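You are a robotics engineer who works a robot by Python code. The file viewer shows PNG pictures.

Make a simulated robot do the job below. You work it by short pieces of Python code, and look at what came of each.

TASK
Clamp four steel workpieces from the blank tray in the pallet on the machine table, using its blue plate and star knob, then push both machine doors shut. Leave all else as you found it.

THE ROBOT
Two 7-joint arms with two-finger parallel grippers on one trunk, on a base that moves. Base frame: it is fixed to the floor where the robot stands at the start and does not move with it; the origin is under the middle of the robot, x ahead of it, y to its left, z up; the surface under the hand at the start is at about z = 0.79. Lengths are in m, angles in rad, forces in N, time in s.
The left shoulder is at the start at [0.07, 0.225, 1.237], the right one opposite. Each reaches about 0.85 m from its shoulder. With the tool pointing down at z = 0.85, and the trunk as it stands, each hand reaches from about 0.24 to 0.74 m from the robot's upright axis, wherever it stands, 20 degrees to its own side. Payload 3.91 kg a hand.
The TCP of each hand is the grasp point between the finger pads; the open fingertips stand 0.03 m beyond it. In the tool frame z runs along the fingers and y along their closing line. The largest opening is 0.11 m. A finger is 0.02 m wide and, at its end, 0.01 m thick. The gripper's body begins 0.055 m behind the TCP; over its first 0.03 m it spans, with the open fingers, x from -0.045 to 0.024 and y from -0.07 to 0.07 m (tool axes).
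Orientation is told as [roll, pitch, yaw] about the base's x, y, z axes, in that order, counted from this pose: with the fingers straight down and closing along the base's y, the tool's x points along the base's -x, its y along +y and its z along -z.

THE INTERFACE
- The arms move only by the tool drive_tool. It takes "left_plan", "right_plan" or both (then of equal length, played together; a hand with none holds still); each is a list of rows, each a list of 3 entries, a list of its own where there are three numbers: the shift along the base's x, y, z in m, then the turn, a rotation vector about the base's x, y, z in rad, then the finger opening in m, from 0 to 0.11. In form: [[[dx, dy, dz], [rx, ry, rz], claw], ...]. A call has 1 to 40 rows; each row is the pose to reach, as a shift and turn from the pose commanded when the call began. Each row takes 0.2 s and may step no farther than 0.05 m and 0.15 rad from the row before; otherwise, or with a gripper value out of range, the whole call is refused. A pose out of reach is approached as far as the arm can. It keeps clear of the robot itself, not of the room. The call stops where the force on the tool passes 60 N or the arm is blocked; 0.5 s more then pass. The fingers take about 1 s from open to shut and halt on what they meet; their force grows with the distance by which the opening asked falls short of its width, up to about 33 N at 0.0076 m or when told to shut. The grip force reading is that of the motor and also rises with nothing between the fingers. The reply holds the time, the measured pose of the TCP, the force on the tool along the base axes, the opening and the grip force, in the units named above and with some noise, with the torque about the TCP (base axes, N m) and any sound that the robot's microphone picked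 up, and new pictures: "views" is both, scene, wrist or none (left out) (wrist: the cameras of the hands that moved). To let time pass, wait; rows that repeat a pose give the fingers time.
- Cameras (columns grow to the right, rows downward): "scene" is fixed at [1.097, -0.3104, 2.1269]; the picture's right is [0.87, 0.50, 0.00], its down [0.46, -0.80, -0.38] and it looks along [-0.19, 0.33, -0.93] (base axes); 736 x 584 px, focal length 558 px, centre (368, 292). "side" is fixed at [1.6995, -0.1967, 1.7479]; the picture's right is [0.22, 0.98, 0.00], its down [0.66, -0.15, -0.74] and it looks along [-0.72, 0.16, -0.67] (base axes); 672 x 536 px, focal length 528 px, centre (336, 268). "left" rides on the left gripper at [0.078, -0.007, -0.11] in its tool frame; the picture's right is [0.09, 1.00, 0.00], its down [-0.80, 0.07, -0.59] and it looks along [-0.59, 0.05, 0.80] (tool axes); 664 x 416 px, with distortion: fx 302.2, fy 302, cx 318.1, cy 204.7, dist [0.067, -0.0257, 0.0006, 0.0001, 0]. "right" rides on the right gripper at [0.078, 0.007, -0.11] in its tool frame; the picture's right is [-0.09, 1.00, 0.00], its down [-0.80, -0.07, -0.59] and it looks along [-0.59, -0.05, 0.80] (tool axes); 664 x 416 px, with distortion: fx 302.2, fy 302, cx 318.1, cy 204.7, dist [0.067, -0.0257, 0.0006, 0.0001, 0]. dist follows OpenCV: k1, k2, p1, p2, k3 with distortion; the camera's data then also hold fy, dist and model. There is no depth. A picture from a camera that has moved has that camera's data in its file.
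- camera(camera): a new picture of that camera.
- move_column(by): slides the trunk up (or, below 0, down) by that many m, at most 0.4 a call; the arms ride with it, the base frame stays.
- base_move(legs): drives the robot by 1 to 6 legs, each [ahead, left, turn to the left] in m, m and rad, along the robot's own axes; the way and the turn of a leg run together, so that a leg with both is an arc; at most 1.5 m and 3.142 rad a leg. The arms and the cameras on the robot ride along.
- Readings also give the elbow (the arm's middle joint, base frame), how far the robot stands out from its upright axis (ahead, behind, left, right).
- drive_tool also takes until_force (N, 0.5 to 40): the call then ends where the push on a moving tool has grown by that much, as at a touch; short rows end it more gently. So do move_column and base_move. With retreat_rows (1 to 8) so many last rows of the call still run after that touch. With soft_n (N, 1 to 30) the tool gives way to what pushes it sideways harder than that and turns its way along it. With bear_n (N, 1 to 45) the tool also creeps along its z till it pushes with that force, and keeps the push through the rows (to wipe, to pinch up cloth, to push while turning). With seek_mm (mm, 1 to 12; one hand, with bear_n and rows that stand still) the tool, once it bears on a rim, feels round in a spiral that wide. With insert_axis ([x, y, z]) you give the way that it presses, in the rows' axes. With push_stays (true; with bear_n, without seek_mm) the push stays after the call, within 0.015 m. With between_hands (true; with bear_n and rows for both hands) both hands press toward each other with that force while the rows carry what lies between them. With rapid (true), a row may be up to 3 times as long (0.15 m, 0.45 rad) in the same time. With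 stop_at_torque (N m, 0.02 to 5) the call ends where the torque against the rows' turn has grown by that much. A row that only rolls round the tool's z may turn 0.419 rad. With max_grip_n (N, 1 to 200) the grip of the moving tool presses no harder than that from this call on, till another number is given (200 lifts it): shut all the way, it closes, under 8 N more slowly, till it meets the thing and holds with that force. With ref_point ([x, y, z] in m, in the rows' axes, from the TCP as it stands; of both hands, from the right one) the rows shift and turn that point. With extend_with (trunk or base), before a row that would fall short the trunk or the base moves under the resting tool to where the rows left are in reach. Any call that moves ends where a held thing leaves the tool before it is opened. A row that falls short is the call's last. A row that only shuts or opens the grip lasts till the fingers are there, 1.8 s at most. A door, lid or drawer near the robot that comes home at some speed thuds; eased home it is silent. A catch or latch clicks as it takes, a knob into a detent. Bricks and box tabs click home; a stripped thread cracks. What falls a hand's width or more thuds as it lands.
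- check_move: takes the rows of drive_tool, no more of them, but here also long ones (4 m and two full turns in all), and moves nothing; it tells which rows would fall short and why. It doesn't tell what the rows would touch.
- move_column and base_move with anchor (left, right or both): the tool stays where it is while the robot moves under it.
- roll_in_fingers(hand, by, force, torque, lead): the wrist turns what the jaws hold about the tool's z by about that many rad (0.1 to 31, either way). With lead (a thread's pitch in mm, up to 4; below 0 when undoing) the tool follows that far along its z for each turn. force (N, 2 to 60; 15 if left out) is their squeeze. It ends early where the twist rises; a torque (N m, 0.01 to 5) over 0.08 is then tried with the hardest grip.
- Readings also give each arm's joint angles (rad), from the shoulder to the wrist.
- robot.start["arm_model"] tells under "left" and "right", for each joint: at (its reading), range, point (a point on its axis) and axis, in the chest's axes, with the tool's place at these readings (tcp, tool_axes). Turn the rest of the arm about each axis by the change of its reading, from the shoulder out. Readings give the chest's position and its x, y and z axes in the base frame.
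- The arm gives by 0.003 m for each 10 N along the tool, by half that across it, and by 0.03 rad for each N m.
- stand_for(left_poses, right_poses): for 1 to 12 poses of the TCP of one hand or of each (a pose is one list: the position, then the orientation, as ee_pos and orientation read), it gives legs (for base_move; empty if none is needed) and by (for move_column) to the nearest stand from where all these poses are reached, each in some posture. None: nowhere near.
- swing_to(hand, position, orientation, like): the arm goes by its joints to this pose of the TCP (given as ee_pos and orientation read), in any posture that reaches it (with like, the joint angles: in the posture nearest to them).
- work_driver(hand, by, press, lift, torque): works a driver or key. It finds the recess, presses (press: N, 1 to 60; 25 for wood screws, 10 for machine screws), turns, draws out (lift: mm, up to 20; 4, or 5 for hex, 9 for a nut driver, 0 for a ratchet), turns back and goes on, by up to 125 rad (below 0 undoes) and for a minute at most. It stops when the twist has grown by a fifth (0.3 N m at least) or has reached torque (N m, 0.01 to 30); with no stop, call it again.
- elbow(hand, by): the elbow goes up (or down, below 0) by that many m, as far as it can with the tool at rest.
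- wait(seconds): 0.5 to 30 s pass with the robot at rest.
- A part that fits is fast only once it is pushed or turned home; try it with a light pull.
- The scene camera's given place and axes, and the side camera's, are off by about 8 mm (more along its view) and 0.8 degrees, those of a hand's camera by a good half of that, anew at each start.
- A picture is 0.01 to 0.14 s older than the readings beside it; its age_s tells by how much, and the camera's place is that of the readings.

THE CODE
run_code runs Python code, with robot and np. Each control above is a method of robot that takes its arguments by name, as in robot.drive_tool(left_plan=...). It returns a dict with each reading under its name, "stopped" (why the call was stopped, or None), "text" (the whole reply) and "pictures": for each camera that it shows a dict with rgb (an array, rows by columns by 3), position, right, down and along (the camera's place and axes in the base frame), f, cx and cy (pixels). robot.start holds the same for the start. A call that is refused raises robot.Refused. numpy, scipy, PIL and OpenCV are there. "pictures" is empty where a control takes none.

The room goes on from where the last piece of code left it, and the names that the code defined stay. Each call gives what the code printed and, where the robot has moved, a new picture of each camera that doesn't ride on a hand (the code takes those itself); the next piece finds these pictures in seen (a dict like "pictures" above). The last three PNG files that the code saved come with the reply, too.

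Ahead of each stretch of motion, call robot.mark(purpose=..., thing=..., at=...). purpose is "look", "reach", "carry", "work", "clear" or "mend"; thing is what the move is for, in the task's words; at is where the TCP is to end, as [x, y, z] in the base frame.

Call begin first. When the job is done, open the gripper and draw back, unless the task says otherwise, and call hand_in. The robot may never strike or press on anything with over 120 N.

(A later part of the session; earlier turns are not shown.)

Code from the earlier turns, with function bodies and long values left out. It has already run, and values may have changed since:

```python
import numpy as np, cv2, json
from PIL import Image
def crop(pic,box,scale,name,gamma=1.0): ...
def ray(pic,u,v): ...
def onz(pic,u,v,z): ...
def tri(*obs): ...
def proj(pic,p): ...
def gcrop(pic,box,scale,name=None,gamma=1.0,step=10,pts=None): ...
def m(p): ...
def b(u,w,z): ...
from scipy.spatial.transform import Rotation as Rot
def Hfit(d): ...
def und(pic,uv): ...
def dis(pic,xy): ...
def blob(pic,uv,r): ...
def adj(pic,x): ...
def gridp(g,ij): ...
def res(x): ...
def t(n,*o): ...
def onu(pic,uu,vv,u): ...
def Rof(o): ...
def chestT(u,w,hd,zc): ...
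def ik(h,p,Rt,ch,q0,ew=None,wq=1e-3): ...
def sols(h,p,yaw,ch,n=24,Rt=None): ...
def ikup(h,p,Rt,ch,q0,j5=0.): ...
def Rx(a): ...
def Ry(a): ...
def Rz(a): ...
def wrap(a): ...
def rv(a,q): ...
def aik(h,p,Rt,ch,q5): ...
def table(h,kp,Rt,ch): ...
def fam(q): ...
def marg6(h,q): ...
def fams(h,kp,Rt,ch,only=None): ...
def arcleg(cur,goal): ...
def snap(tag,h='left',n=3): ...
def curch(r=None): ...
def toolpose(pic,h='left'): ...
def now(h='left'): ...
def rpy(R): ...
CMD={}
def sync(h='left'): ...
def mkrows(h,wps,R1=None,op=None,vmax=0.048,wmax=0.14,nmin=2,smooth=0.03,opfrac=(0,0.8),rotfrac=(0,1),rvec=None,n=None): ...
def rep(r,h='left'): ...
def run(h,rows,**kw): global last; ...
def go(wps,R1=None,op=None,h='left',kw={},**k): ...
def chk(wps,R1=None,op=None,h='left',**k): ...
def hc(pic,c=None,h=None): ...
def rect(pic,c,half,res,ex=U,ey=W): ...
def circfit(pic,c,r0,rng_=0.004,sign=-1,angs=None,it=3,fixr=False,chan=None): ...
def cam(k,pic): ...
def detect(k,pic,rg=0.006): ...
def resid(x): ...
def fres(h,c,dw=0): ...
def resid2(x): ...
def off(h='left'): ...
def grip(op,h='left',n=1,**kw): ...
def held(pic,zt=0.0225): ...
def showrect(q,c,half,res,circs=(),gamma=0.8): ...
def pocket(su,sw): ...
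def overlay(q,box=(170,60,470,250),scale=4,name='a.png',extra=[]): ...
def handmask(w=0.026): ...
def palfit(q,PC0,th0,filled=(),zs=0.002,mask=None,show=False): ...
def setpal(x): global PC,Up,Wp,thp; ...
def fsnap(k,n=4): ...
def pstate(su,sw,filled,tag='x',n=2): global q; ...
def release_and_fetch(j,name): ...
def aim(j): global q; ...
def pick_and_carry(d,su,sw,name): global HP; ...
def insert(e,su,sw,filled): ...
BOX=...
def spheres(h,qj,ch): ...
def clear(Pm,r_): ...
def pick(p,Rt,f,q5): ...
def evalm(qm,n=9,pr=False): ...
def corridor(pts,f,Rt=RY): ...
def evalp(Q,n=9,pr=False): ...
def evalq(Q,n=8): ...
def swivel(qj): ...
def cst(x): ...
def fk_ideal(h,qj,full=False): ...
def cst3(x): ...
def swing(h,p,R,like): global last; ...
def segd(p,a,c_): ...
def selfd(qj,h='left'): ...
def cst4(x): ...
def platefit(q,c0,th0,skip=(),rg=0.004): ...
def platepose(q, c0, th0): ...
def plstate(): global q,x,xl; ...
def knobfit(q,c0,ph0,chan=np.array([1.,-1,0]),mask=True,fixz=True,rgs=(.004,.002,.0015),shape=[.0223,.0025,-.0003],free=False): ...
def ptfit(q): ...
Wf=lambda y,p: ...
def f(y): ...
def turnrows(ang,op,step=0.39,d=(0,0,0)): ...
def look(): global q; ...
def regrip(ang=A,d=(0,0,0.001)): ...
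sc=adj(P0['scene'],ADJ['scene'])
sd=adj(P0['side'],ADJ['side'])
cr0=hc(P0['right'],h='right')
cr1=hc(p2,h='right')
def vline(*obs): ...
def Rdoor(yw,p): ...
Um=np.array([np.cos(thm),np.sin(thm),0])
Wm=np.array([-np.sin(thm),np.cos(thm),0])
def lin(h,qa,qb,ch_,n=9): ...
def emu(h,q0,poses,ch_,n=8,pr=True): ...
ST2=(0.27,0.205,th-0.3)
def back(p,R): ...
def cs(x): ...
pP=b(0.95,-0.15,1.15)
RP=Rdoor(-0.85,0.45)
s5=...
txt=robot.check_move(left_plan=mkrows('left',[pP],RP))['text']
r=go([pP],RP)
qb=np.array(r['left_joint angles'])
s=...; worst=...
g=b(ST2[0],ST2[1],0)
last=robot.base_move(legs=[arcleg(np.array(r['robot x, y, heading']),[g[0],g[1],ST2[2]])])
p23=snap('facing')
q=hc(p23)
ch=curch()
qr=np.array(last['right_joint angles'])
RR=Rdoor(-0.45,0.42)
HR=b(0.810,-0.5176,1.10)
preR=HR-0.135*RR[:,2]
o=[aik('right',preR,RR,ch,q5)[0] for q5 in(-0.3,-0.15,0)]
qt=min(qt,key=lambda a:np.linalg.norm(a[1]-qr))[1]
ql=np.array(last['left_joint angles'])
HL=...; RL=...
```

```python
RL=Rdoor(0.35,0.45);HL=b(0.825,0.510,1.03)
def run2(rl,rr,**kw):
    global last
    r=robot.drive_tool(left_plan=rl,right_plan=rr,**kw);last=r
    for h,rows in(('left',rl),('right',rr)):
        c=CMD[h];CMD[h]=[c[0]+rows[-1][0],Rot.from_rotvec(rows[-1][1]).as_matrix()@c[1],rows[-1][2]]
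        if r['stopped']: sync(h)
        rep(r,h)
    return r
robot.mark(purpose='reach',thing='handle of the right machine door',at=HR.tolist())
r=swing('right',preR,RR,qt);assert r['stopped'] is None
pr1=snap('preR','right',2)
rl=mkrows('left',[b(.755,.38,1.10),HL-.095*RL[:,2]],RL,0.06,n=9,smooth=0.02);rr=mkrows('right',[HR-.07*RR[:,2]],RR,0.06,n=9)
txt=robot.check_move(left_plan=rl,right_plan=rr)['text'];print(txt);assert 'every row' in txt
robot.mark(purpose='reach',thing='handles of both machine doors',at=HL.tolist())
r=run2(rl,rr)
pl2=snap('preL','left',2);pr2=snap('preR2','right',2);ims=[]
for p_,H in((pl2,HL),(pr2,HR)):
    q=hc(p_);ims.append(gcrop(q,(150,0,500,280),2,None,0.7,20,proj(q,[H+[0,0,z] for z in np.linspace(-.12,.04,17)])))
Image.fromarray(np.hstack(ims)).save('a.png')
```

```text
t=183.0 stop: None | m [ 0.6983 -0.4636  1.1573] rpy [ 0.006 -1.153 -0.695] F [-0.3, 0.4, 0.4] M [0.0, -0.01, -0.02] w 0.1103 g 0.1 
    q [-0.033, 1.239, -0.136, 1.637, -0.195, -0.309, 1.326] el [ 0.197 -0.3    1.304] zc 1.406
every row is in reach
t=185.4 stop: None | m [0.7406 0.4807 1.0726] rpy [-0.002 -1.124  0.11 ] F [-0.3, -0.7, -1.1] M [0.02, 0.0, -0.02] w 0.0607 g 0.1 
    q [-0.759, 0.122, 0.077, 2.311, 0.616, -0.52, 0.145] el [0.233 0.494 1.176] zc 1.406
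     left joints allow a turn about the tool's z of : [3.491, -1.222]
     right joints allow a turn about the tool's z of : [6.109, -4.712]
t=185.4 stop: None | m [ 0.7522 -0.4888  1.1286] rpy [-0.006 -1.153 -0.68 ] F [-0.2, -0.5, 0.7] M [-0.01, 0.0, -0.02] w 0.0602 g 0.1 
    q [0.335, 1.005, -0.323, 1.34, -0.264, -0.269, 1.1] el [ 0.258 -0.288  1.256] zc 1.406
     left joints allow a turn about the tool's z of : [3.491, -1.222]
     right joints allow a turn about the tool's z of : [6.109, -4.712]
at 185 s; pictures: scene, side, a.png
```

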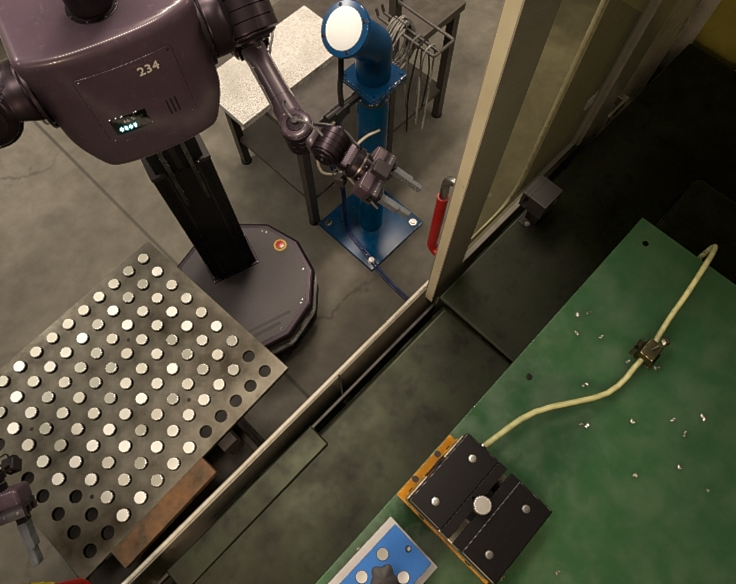

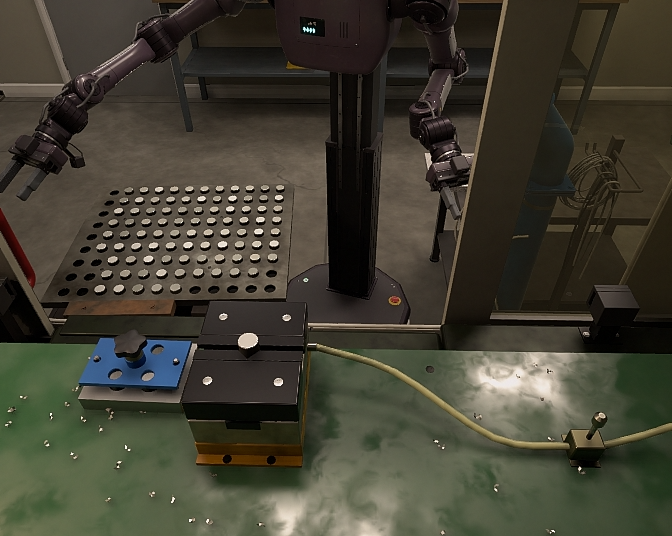

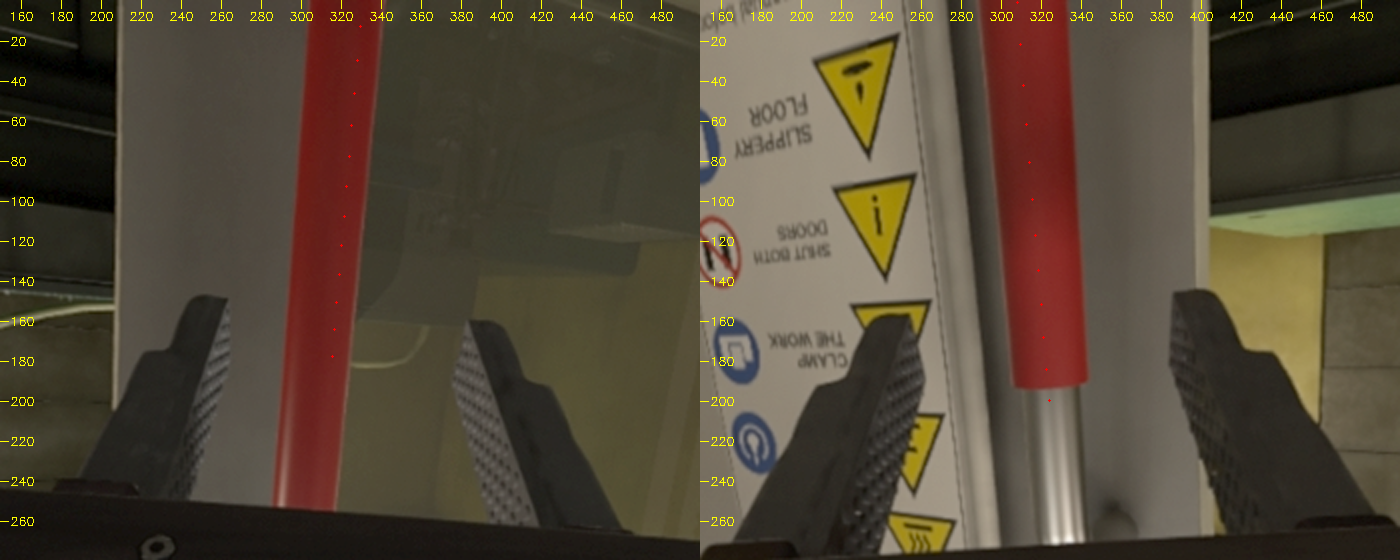

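```python
def redline(pic,rows_,x0=200,x1=450):
    im=pic['rgb'].astype(float);o=[];ws=[]
    for v in rows_:
        xs=np.where((im[v,x0:x1,0]>1.6*im[v,x0:x1,1])&(im[v,x0:x1,0]>30))[0]+x0
        if len(xs)>4:
            o.append((pic,(xs.min()+xs.max())/2,v));d1=ray(pic,xs.min()-.5,v)[1];d2=ray(pic,xs.max()+.5,v)[1];ws.append(abs(np.arctan2(d1[1],d1[0])-np.arctan2(d2[1],d2[0])))
    return o,np.median(ws)
ol,al=redline(hc(pl2),(40,100,150));orr,ar=redline(hc(pr2),(40,100,150))
pl_=vline(*ol,*redline(sc,(210,225,238),420,460)[0]);pr_=vline(*orr,(sd,30.5,272),(sd,2,221),(cr1,397,212),(cr1,412.5,265))
print('dia',al*np.linalg.norm(pl_-hc(pl2)['position'][:2]),ar*np.linalg.norm(pr_-hc(pr2)['position'][:2]))
assert np.linalg.norm(pl_-HL[:2])<.012 and np.linalg.norm(pr_-HR[:2])<.012
HL[:2]=pl_;HR[:2]=pr_
rl=mkrows('left',[HL-.004*RL[:,2]],RL,0.04,n=6,opfrac=(.7,1));rr=mkrows('right',[HR-.004*RR[:,2]],RR,0.04,n=6,opfrac=(.7,1))
r=run2(rl,rr);assert r['stopped'] is None
robot.mark(purpose='work',thing='both machine doors: push them shut',at=(HL-.32*Wm).tolist())
rl=mkrows('left',[CMD['left'][0]-.03*Wm],n=7);rr=mkrows('right',[CMD['right'][0]+.03*Wm],n=7)
r=run2(rl,rr,until_force=35)
Image.fromarray(np.hstack([gcrop(snap('c',h,1),(150,0,500,280),2,None,0.7,20) for h in('left','right')])).save('a.png')
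```

```text
[0.8274 0.5053 0.    ] [-0.0002 -0.0001  0.0003 -0.0006  0.0007 -0.0001]
[ 0.8101 -0.5167  0.    ] [-0.001  -0.0007 -0.0007  0.0003 -0.0013 -0.0015  0.0037]
dia 0.02636709411841394 0.024318654314470105
t=187.8 stop: None | m [0.8216 0.5051 1.032 ] rpy [ 0.003 -1.122  0.107] F [-0.1, 0.2, 0.1] M [-0.01, -0.05, 0.0] w 0.0397 g 0.1 
    q [-0.497, 0.201, 0.164, 2.011, 0.473, -0.548, 0.269] el [0.305 0.498 1.138] zc 1.4036
     left joints allow a turn about the tool's z of : [4.189, -1.222]
     right joints allow a turn about the tool's z of : [5.76, -5.236]
t=187.8 stop: None | m [ 0.8057 -0.5141  1.1042] rpy [ 0.008 -1.15  -0.701] F [-0.3, 0.1, -0.4] M [0.02, -0.03, -0.01] w 0.0405 g 0.1 
    q [0.621, 0.81, -0.438, 0.97, -0.276, -0.185, 0.92] el [ 0.335 -0.271  1.241] zc 1.4036
     left joints allow a turn about the tool's z of : [4.189, -1.222]
     right joints allow a turn about the tool's z of : [5.76, -5.236]
t=189.6 stop: None | m [0.821  0.4807 1.033 ] rpy [ 0.008 -1.122  0.115] F [0.7, 12.1, -0.1] M [0.0, -0.02, 0.06] w 0.0415 g 6.3 
    q [-0.461, 0.178, 0.079, 2.007, 0.585, -0.548, 0.192] el [0.316 0.486 1.133] zc 1.406
     left joints allow a turn about the tool's z of : [4.014, -1.047]
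     right joints allow a turn about the tool's z of : [5.76, -5.061]
t=189.6 stop: None | m [ 0.8032 -0.4929  1.1049] rpy [-0.007 -1.15  -0.7  ] F [-5.3, -12.8, -1.4] M [0.04, 0.02, -0.11] w 0.0423 g 6.2 
    q [0.545, 0.822, -0.422, 1.096, -0.236, -0.264, 0.949] el [ 0.32  -0.271  1.237] zc 1.406
     left joints allow a turn about the tool's z of : [4.014, -1.047]
     right joints allow a turn about the tool's z of : [5.76, -5.061]
at 190 s; pictures: scene, side, a.png
```

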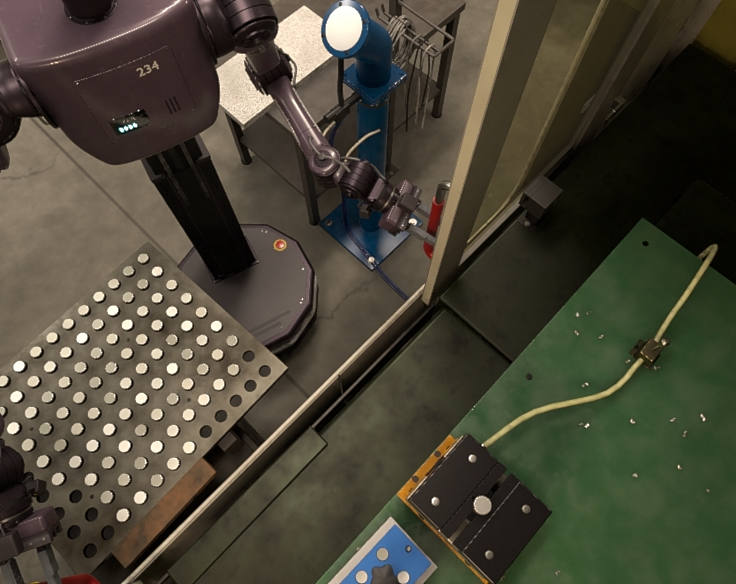

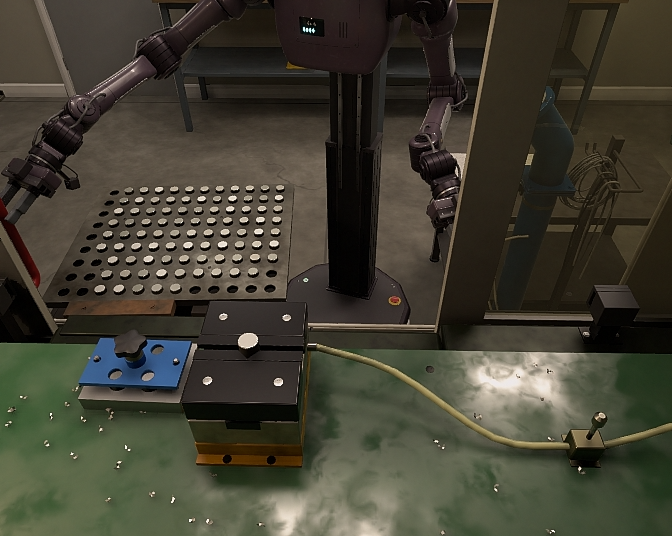

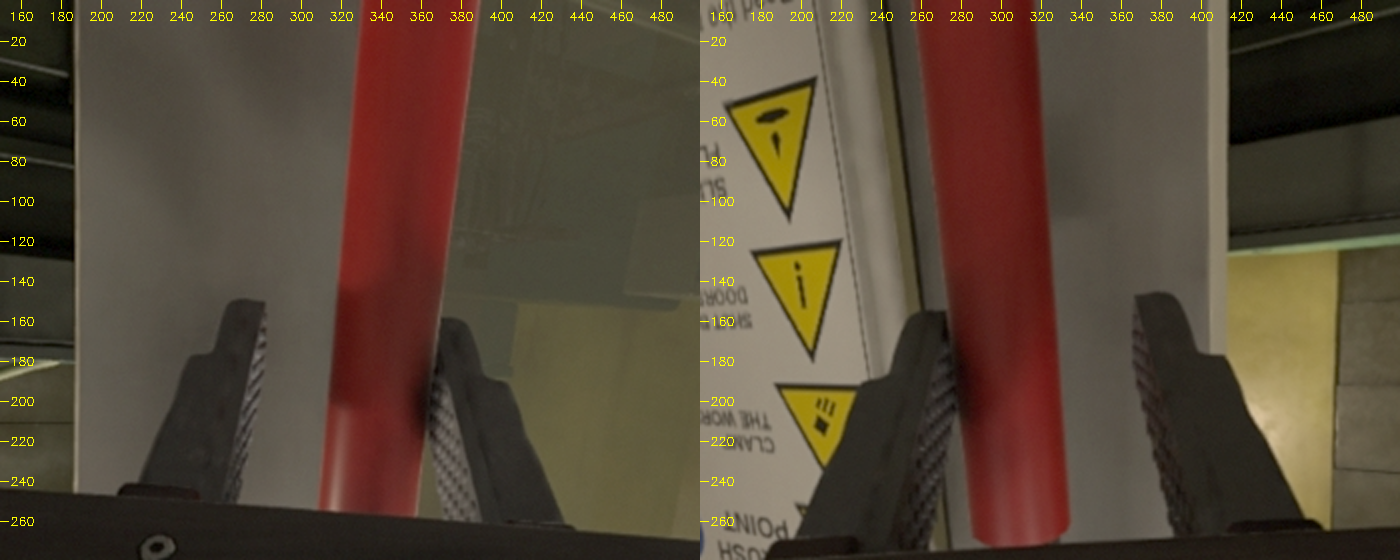

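```python
RL2=Rdoor(-0.05,0.45);RR2=Rdoor(0.05,0.42)
rl=mkrows('left',[HL-.24*Wm-.003*Um],RL2,n=26);rr=mkrows('right',[HR+.42*Wm-.003*Um],RR2,n=26)
txt=robot.check_move(left_plan=rl,right_plan=rr)['text'];print(txt);assert 'every row' in txt
r=run2(rl,rr)
Image.fromarray(np.vstack([gcrop(snap('c',h,1),(0,0,664,280),2,None,0.7,20) for h in('left','right')])).save('a.png')
```

```text
every row is in reach
t=195.1 stop: None | m [0.8181 0.2723 1.0309] rpy [ 0.004 -1.124 -0.27 ] F [-0.3, 13.1, 1.1] M [-0.03, 0.0, 0.16] w 0.0414 g 6.2 
    q [-0.33, 0.079, -0.29, 1.963, 0.604, -0.48, -0.056] el [0.335 0.443 1.115] zc 1.4052
     left joints allow a turn about the tool's z of : [4.712, -0.698]
     right joints allow a turn about the tool's z of : [2.618, -4.887]
t=195.1 stop: None | m [ 0.8115 -0.1012  1.1046] rpy [-0.009 -1.15  -0.199] F [-6.3, -10.5, 0.6] M [0.04, -0.05, -0.19] w 0.0423 g 5.8 
    q [0.321, 0.693, -0.684, 1.819, -0.087, -0.565, 0.82] el [ 0.299 -0.23   1.184] zc 1.4052
     left joints allow a turn about the tool's z of : [4.712, -0.698]
     right joints allow a turn about the tool's z of : [2.618, -4.887]
at 195 s; pictures: scene, side, a.png
```

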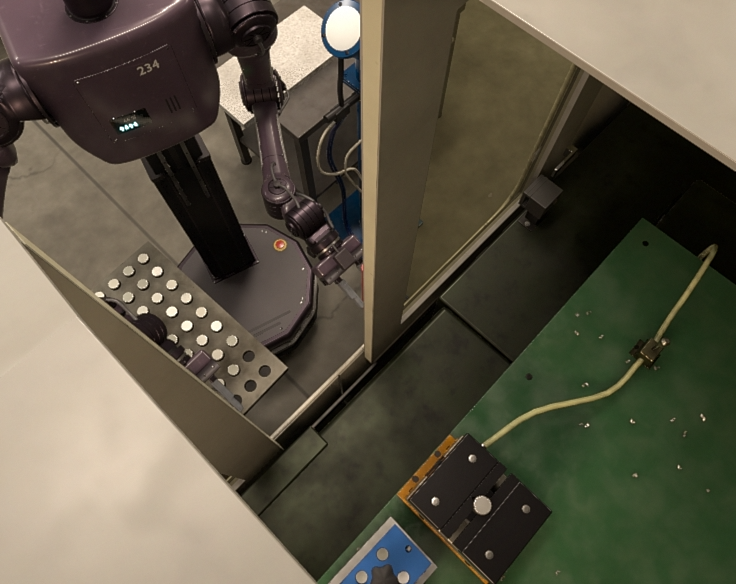

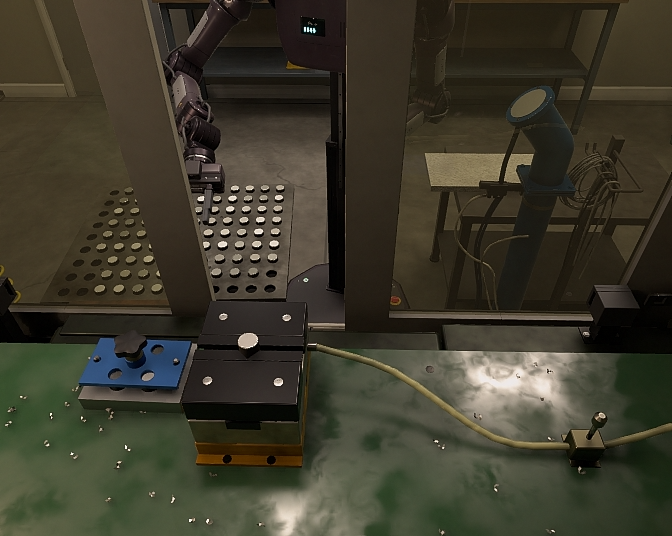

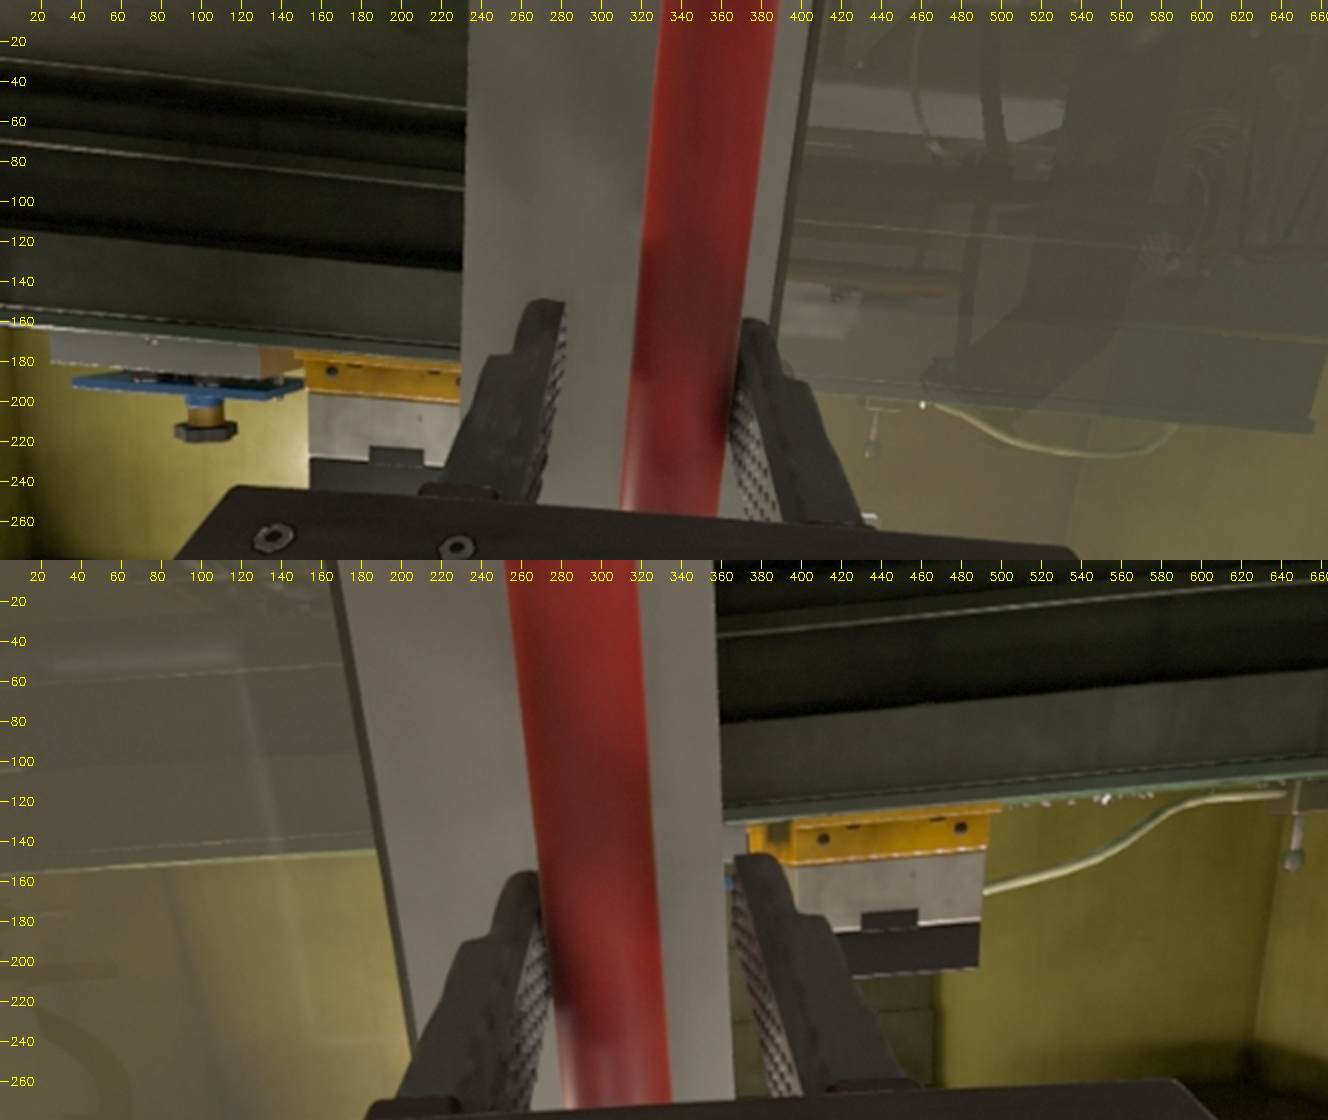

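```python
rl=mkrows('left',[CMD['left'][0]-.11*Wm],Rdoor(-0.3,0.45),n=22,rotfrac=(0,.55));rr=mkrows('right',[CMD['right'][0]+.11*Wm-.003*Um],Rdoor(0.3,0.42),n=22,rotfrac=(0,.55))
txt=robot.check_move(left_plan=rl,right_plan=rr)['text'];print(txt);assert 'every row' in txt
r=run2(rl,rr,until_force=14);print(r['text'][:350])
Image.fromarray(np.vstack([gcrop(snap('c',h,1),(0,0,664,280),2,None,0.7,20) for h in('left','right')])).save('a.png')
```

```text
every row is in reach
t=198.7 stop: stopped in row 15 (left hand): the force on the tool changed by as much as was asked; the commanded pose now lies on the row's line, as far along as the tool got | m [0.8183 0.2069 1.0304] rpy [ 0.003 -1.123 -0.533] F [-1.1, -0.4, 0.0] M [-0.03, 0.03, 0.02] w 0.0396 g 0.1 
    q [-0.283, 0.148, -0.332, 1.941, 0.37, -0.511, 0.021] el [0.355 0.459 1.113] zc 1.4042
     left joints allow a turn about the tool's z of : [4.712, -0.873]
     right joints allow a turn about the tool's z of : [2.967, -4.712]
     stopped in row 15 (left hand) : the force on the tool changed by as much as was asked; the commanded pose now lies on the row's line, as far along as the tool got
t=198.7 stop: stopped in row 15 (left hand): the force on the tool changed by as much as was asked; the commanded pose now lies on the row's line, as far along as the tool got | m [ 0.8099 -0.0362  1.1026] rpy [-0.007 -1.153  0.055] F [0.2, 0.1, 0.3] M [-0.02, -0.02, 0.04] w 0.0405 g 0.1 
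    q [0.368, 0.661, -0.716, 1.808, -0.267, -0.428, 0.806] el [ 0.313 -0.226  1.182] zc 1.4042
     left joints allow a turn about the tool's z of : [4.712, -0.873]
     right joints allow a turn about the tool's z of : [2.967, -4.712]
     stopped in row 15 (left hand) : the force on the tool changed by as much as was asked; the commanded pose now lies on the row's line, as far along as the tool got
time_s: 198.7
left_ee_pos: [0.8422, 0.0092, 1.0307]
left_orientation: [0.004, -1.123, -0.533]
left_force: [-1.1, -0.4, 0.0]
left_moment: [-0.03, 0.03, 0.02]
left_width: 0.0396
left_grasp_force: 0.1
left_joint angles: [-0.283, 0.148, -0.332, 1.941, 0.37, -0.511, 0.021]
left_elbow: [0.4532, 0.3615, 1.1134]
right_ee_pos: [0.7787, -0.2277, 1.1006]
righ
at 199 s; pictures: scene, side, a.png
```

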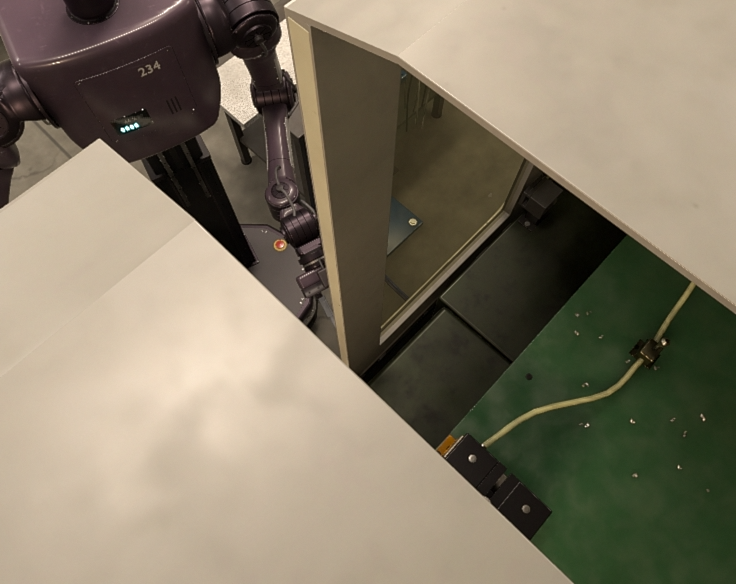

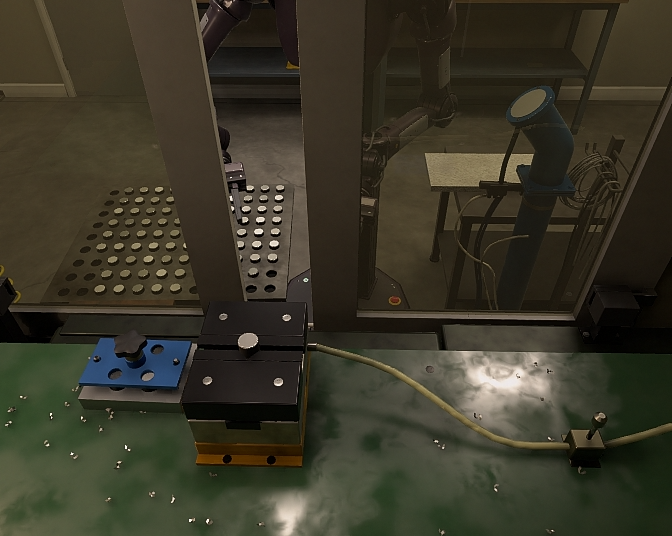

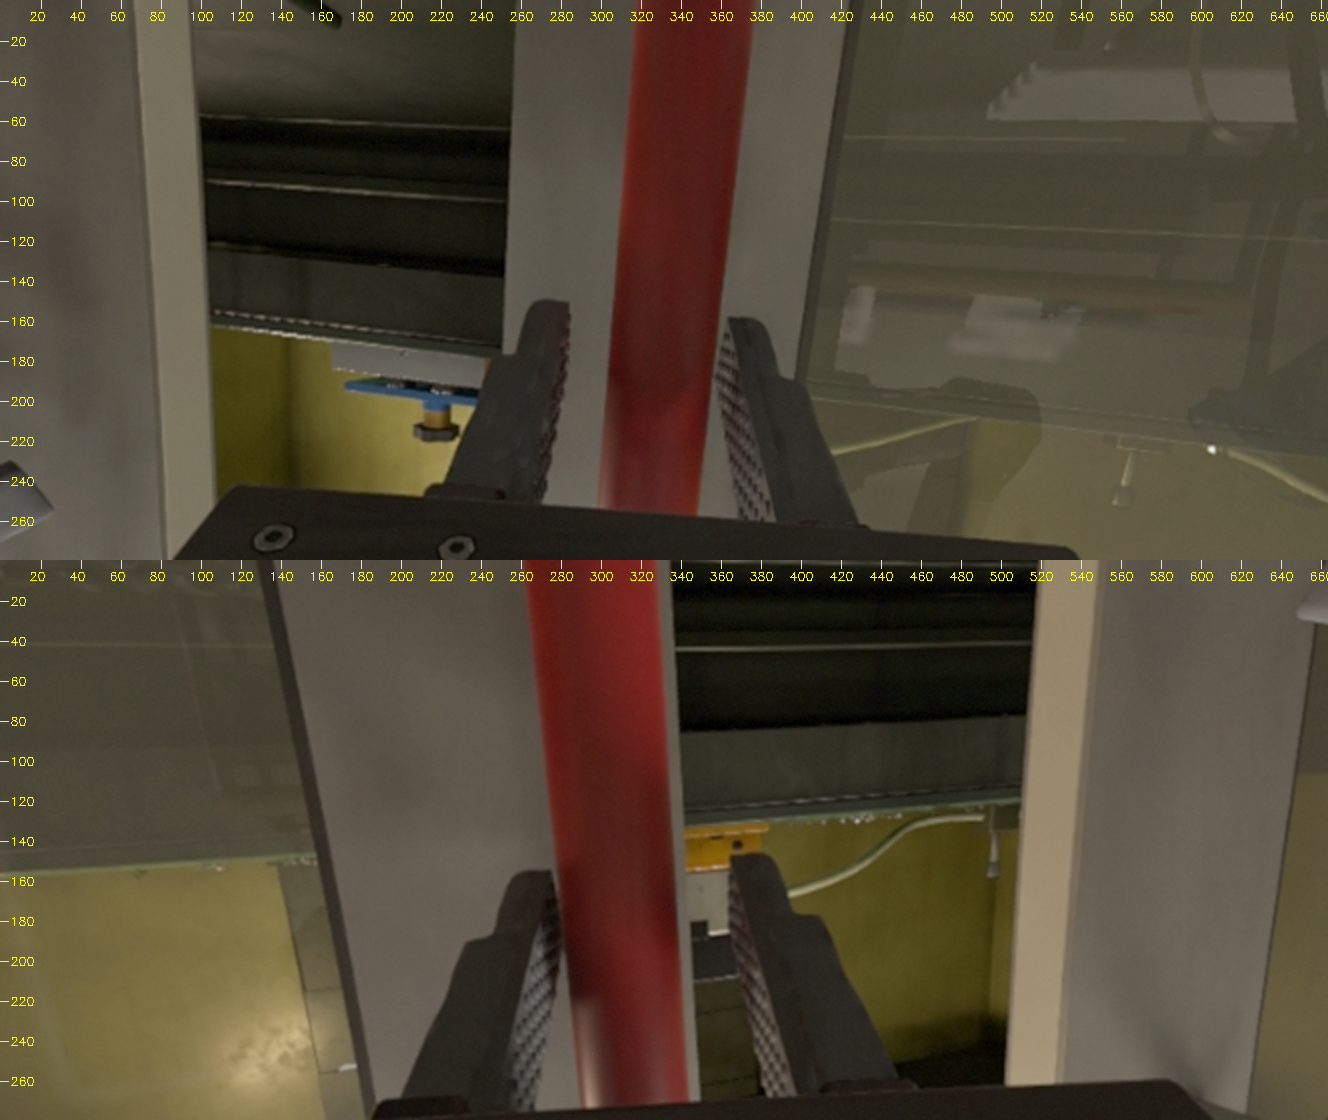

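```python
eL=onu(sd,305,150,.897);eR=onu(sd,222,150,.876);print(eL,eR);gap=eL[1]-eR[1];print(gap)
c=CMD['right'][0].copy()
txt=robot.check_move(right_plan=mkrows('right',[c+(gap+.025)*Wm],Rdoor(0.4,0.42),n=10))['text'];print(txt);assert 'every row' in txt
robot.mark(purpose='work',thing='right machine door: push it shut',at=(c+gap*Wm).tolist())
r=go([c+(gap+.025)*Wm],Rdoor(0.4,0.42),h='right',n=28,rotfrac=(0,.6),kw=dict(until_force=30));print(r['text'][:250])
Image.fromarray(np.vstack([gcrop(snap('c',h,2),(0,0,664,280),2,None,0.7,20) for h in('left','right')])).save('a.png')
s=fsnap('side',4);_=gcrop(s,(220,0,400,340),3,'b.png',0.5,20)
```

```text
[0.897  0.1433 1.2907] [ 0.876  -0.0049  1.2787]
0.14819554000376198
every row is in reach
t=205.4 stop: stopped in row 24 (right hand): the force on the tool changed by as much as was asked; the commanded pose now lies on the row's line, as far along as the tool got | m [0.8191 0.0869 1.1026] rpy [-0.004 -1.144  0.129] F [0.2, -9.6, -1.3] M [-0.04, 0.02, 0.03] w 0.0419 g 4.2 
    q [0.419, 0.426, -0.883, 1.778, -0.155, -0.588, 0.672] el [ 0.352 -0.171  1.157] zc 1.4049
     right joints allow a turn about the tool's z of : [1.92, -5.061]
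     heard : click
     stopped in row 24 (right hand) : the force on the tool changed by as much as was asked; the commanded pose now lies on the row's line, as far along as the tool got
time_s: 205.4
left_ee_pos: [0.8418, 0.0093, 1.0306]
left_orientation: [0.01, -1.122, -0.549]
left_force: [0.1, 0.2, 0.2]
left_moment: [0.05, 0.01, 0.0]
left_width: 0.0396
left_grasp_force: 0.0
left_joint angles: [-0.288, 0.157, -0.326, 1.946, 0.354,
at 205 s; pictures: scene, side, a.png, b.png
```

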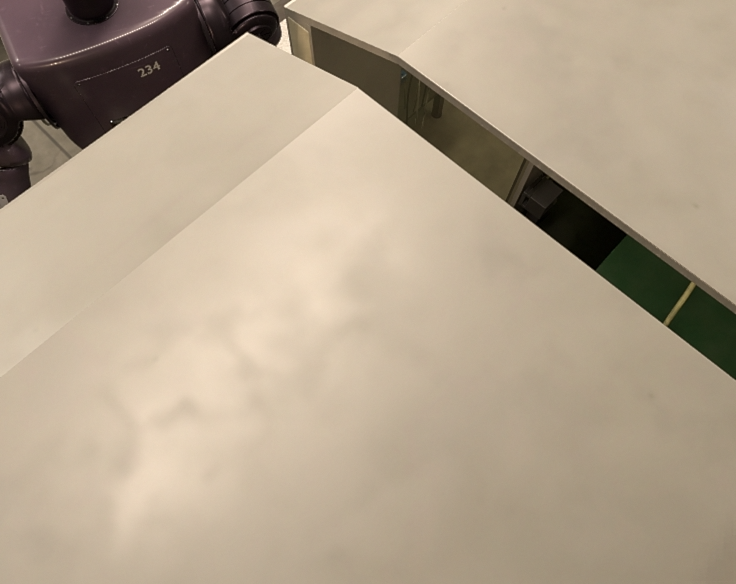

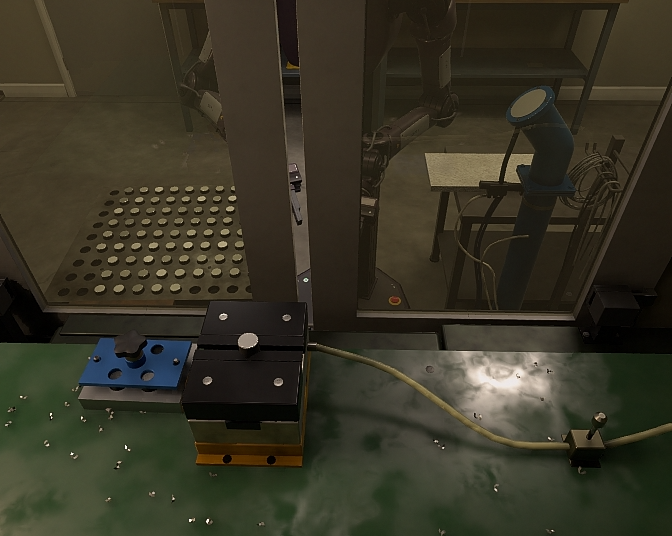

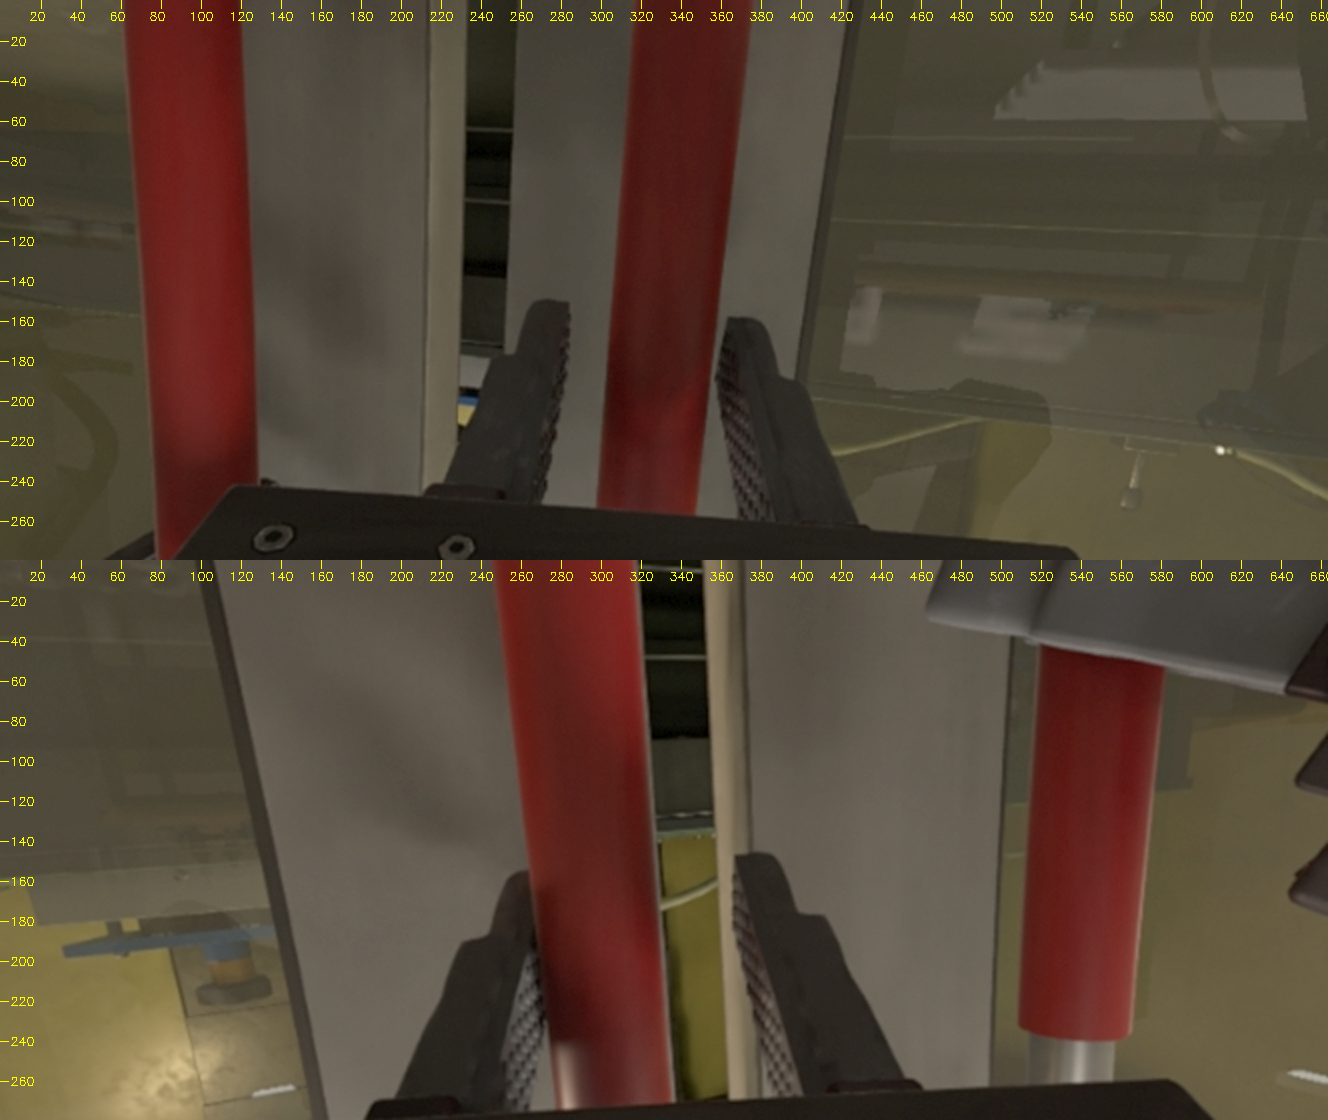

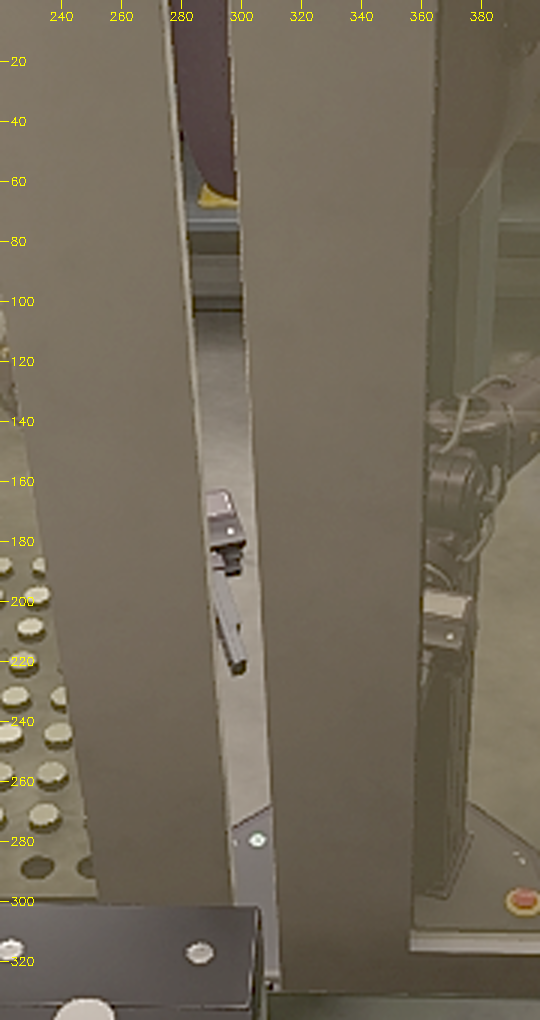

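```python
def edges():
    s=fsnap('side',3);gcrop(s,(240,60,370,330),4,'b.png',0.5,10);g=s['rgb'][125:150,270:330].astype(float).mean((0,2));print(np.round(g).astype(int))
c=CMD['left'][0].copy()
rows=mkrows('left',[c-.05*Wm-[0,0,.01]],Rdoor(-0.48,0.45),n=16,rotfrac=(0,.5))
txt=robot.check_move(left_plan=rows)['text'];print(txt)
robot.mark(purpose='work',thing='left machine door: push it fully shut',at=(c-.035*Wm).tolist())
r=run('left',rows,until_force=40);edges()
Image.fromarray(np.vstack([gcrop(snap('c',h,2),(0,0,664,280),2,None,0.7,20) for h in('left','right')])).save('a.png');rep(r,'right')
```

```text
every row is in reach
t=209.3 stop: None | m [0.822  0.1715 1.0227] rpy [ 0.008 -1.13  -0.716] F [10.4, 24.2, 5.6] M [-0.07, 0.01, 0.07] w 0.0433 g 12.2 
    q [-0.22, 0.19, -0.332, 1.878, 0.166, -0.494, 0.099] el [0.376 0.464 1.112] zc 1.4048
     left joints allow a turn about the tool's z of : [4.712, -0.873]
     heard : click
[47 47 47 47 47 47 47 47 47 47 47 47 48 48 26 14 46 53 46 48 48 48 48 48 48 48 48 48 48 48 48 48 48 48 48 48 48 48 48 47 47 47 47 47 47 47 47 47 47
 47 47 47 47 47 47 47 47 47 46 46]
t=209.3 stop: None | m [0.8168 0.0868 1.1019] rpy [-0.004 -1.142  0.121] F [-3.5, -12.8, -0.7] M [0.08, -0.02, -0.04] w 0.0422 g 6.3 
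    q [0.417, 0.429, -0.881, 1.777, -0.155, -0.586, 0.674] el [ 0.355 -0.172  1.155] zc 1.4048
     left joints allow a turn about the tool's z of : [4.712, -0.873]
     heard : click
at 209 s; pictures: scene, side, b.png, a.png
```

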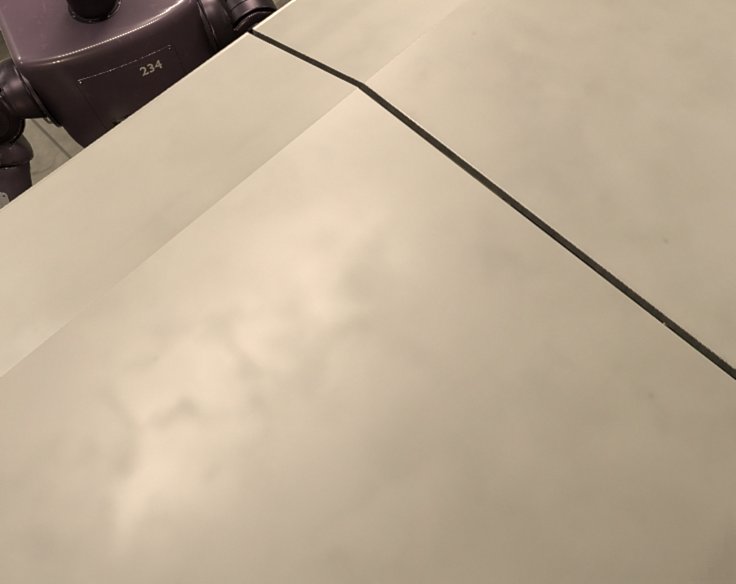

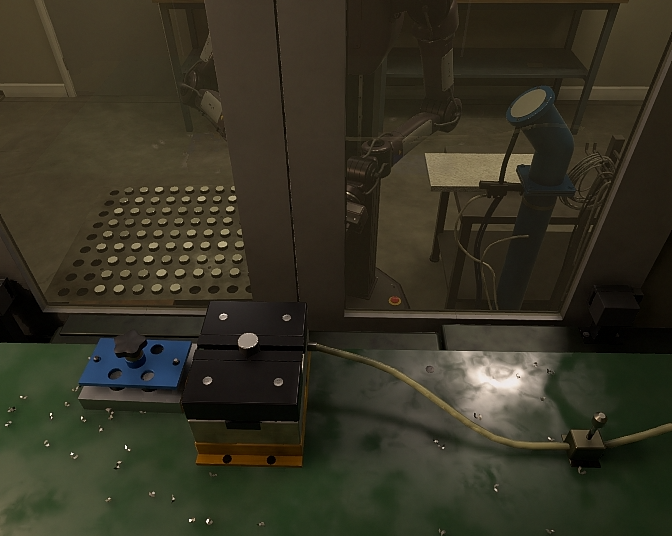

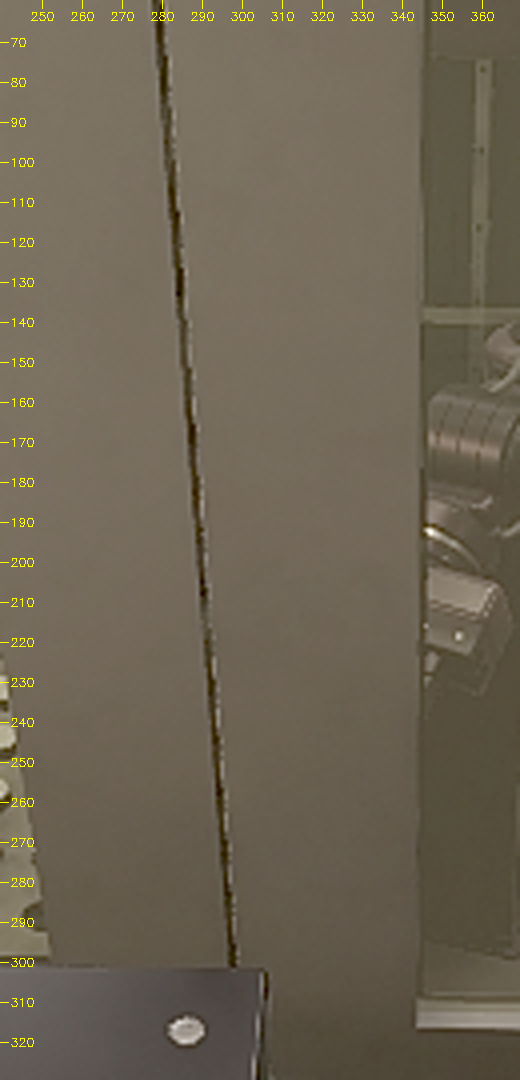

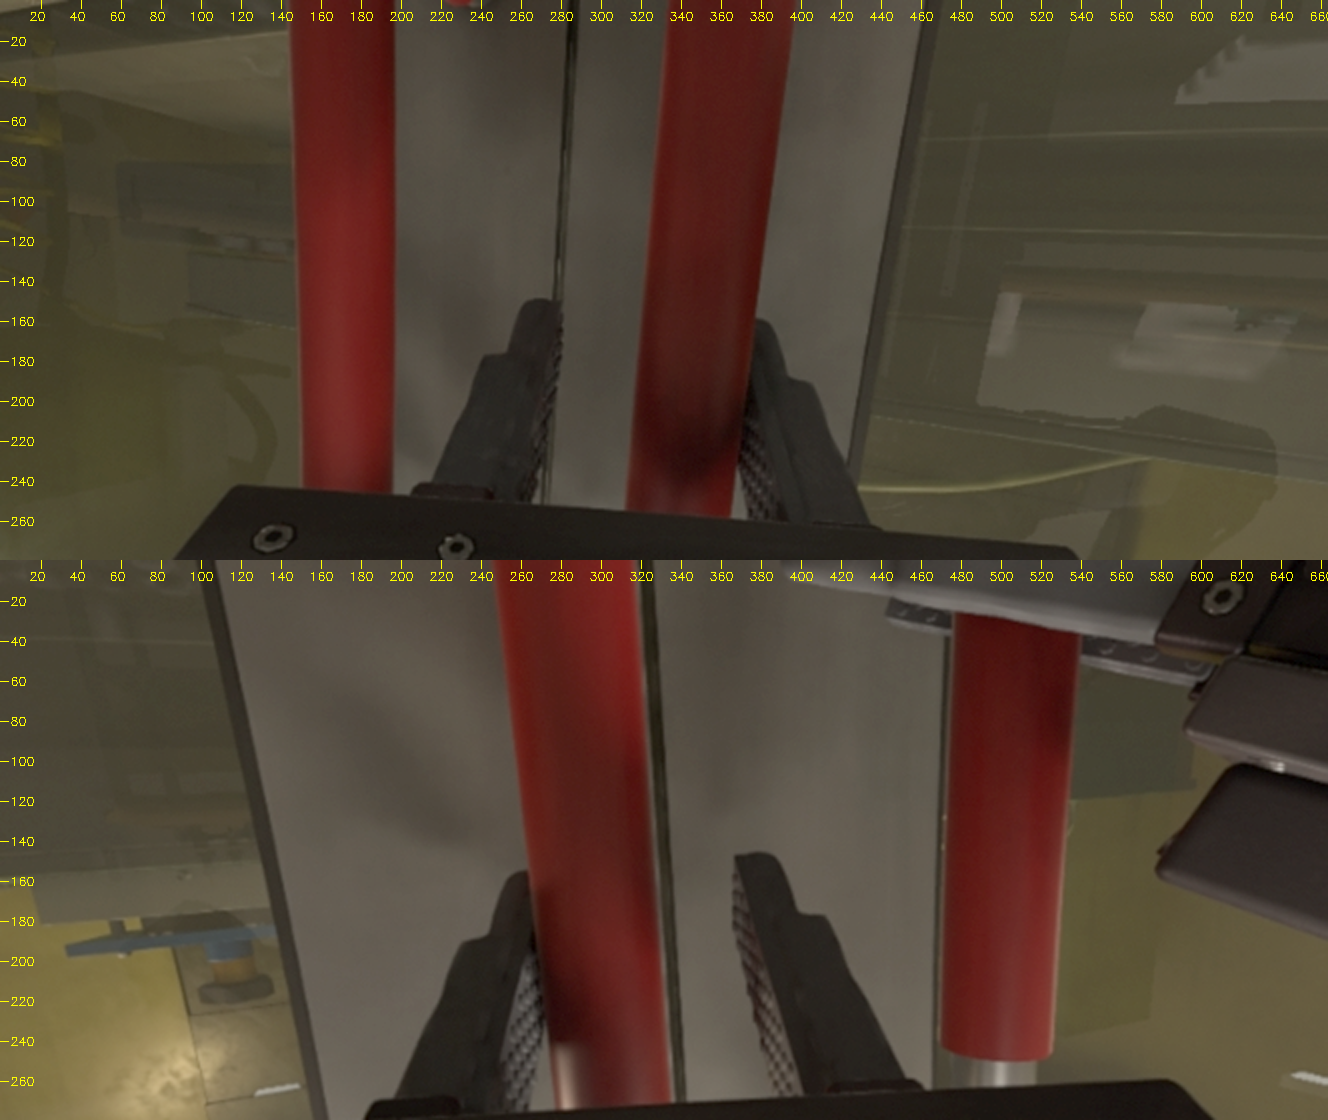

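```python
def roof():
    s=fsnap('scene',3);g=s['rgb'].astype(float).mean(2);o=[]
    for x_ in (300,450,620):
        i=np.where(g[40:400,x_]<120)[0]+40;o.append((int(i.min()),int(i.max())))
    print('roof seam rows',o)
roof()
robot.mark(purpose='work',thing='both machine doors: press home',at=(CMD['left'][0]-.005*Wm).tolist())
r=run2(mkrows('left',[CMD['left'][0]-.006*Wm],n=4),mkrows('right',[CMD['right'][0]+.009*Wm],n=4),until_force=30);roof();edges()
```

```text
roof seam rows [(53, 58), (150, 158), (281, 290)]
t=210.5 stop: None | m [0.8234 0.1692 1.0229] rpy [ 0.008 -1.128 -0.707] F [12.0, 34.9, 4.3] M [-0.11, 0.0, 0.05] w 0.045 g 16.8 
    q [-0.216, 0.183, -0.335, 1.871, 0.178, -0.496, 0.093] el [0.378 0.46  1.112] zc 1.406
     left joints allow a turn about the tool's z of : [4.712, -0.873]
     right joints allow a turn about the tool's z of : [1.92, -5.061]
t=210.5 stop: None | m [0.8196 0.0879 1.1014] rpy [-0.002 -1.142  0.106] F [-7.5, -24.1, 0.5] M [0.1, -0.02, -0.17] w 0.0436 g 11.8 
    q [0.419, 0.415, -0.888, 1.772, -0.133, -0.6, 0.663] el [ 0.355 -0.169  1.154] zc 1.406
     left joints allow a turn about the tool's z of : [4.712, -0.873]
     right joints allow a turn about the tool's z of : [1.92, -5.061]
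roof seam rows [(53, 58), (150, 158), (281, 290)]
[47 47 47 47 47 47 47 47 47 47 47 47 48 49 26 14 46 53 46 48 48 48 48 48 48 48 48 48 48 48 48 48 48 48 48 48 48 47 47 48 47 47 47 47 47 47 47 47 47
 47 47 47 47 47 47 47 47 47 47 46]
at 210 s; pictures: scene, side, b.png
```

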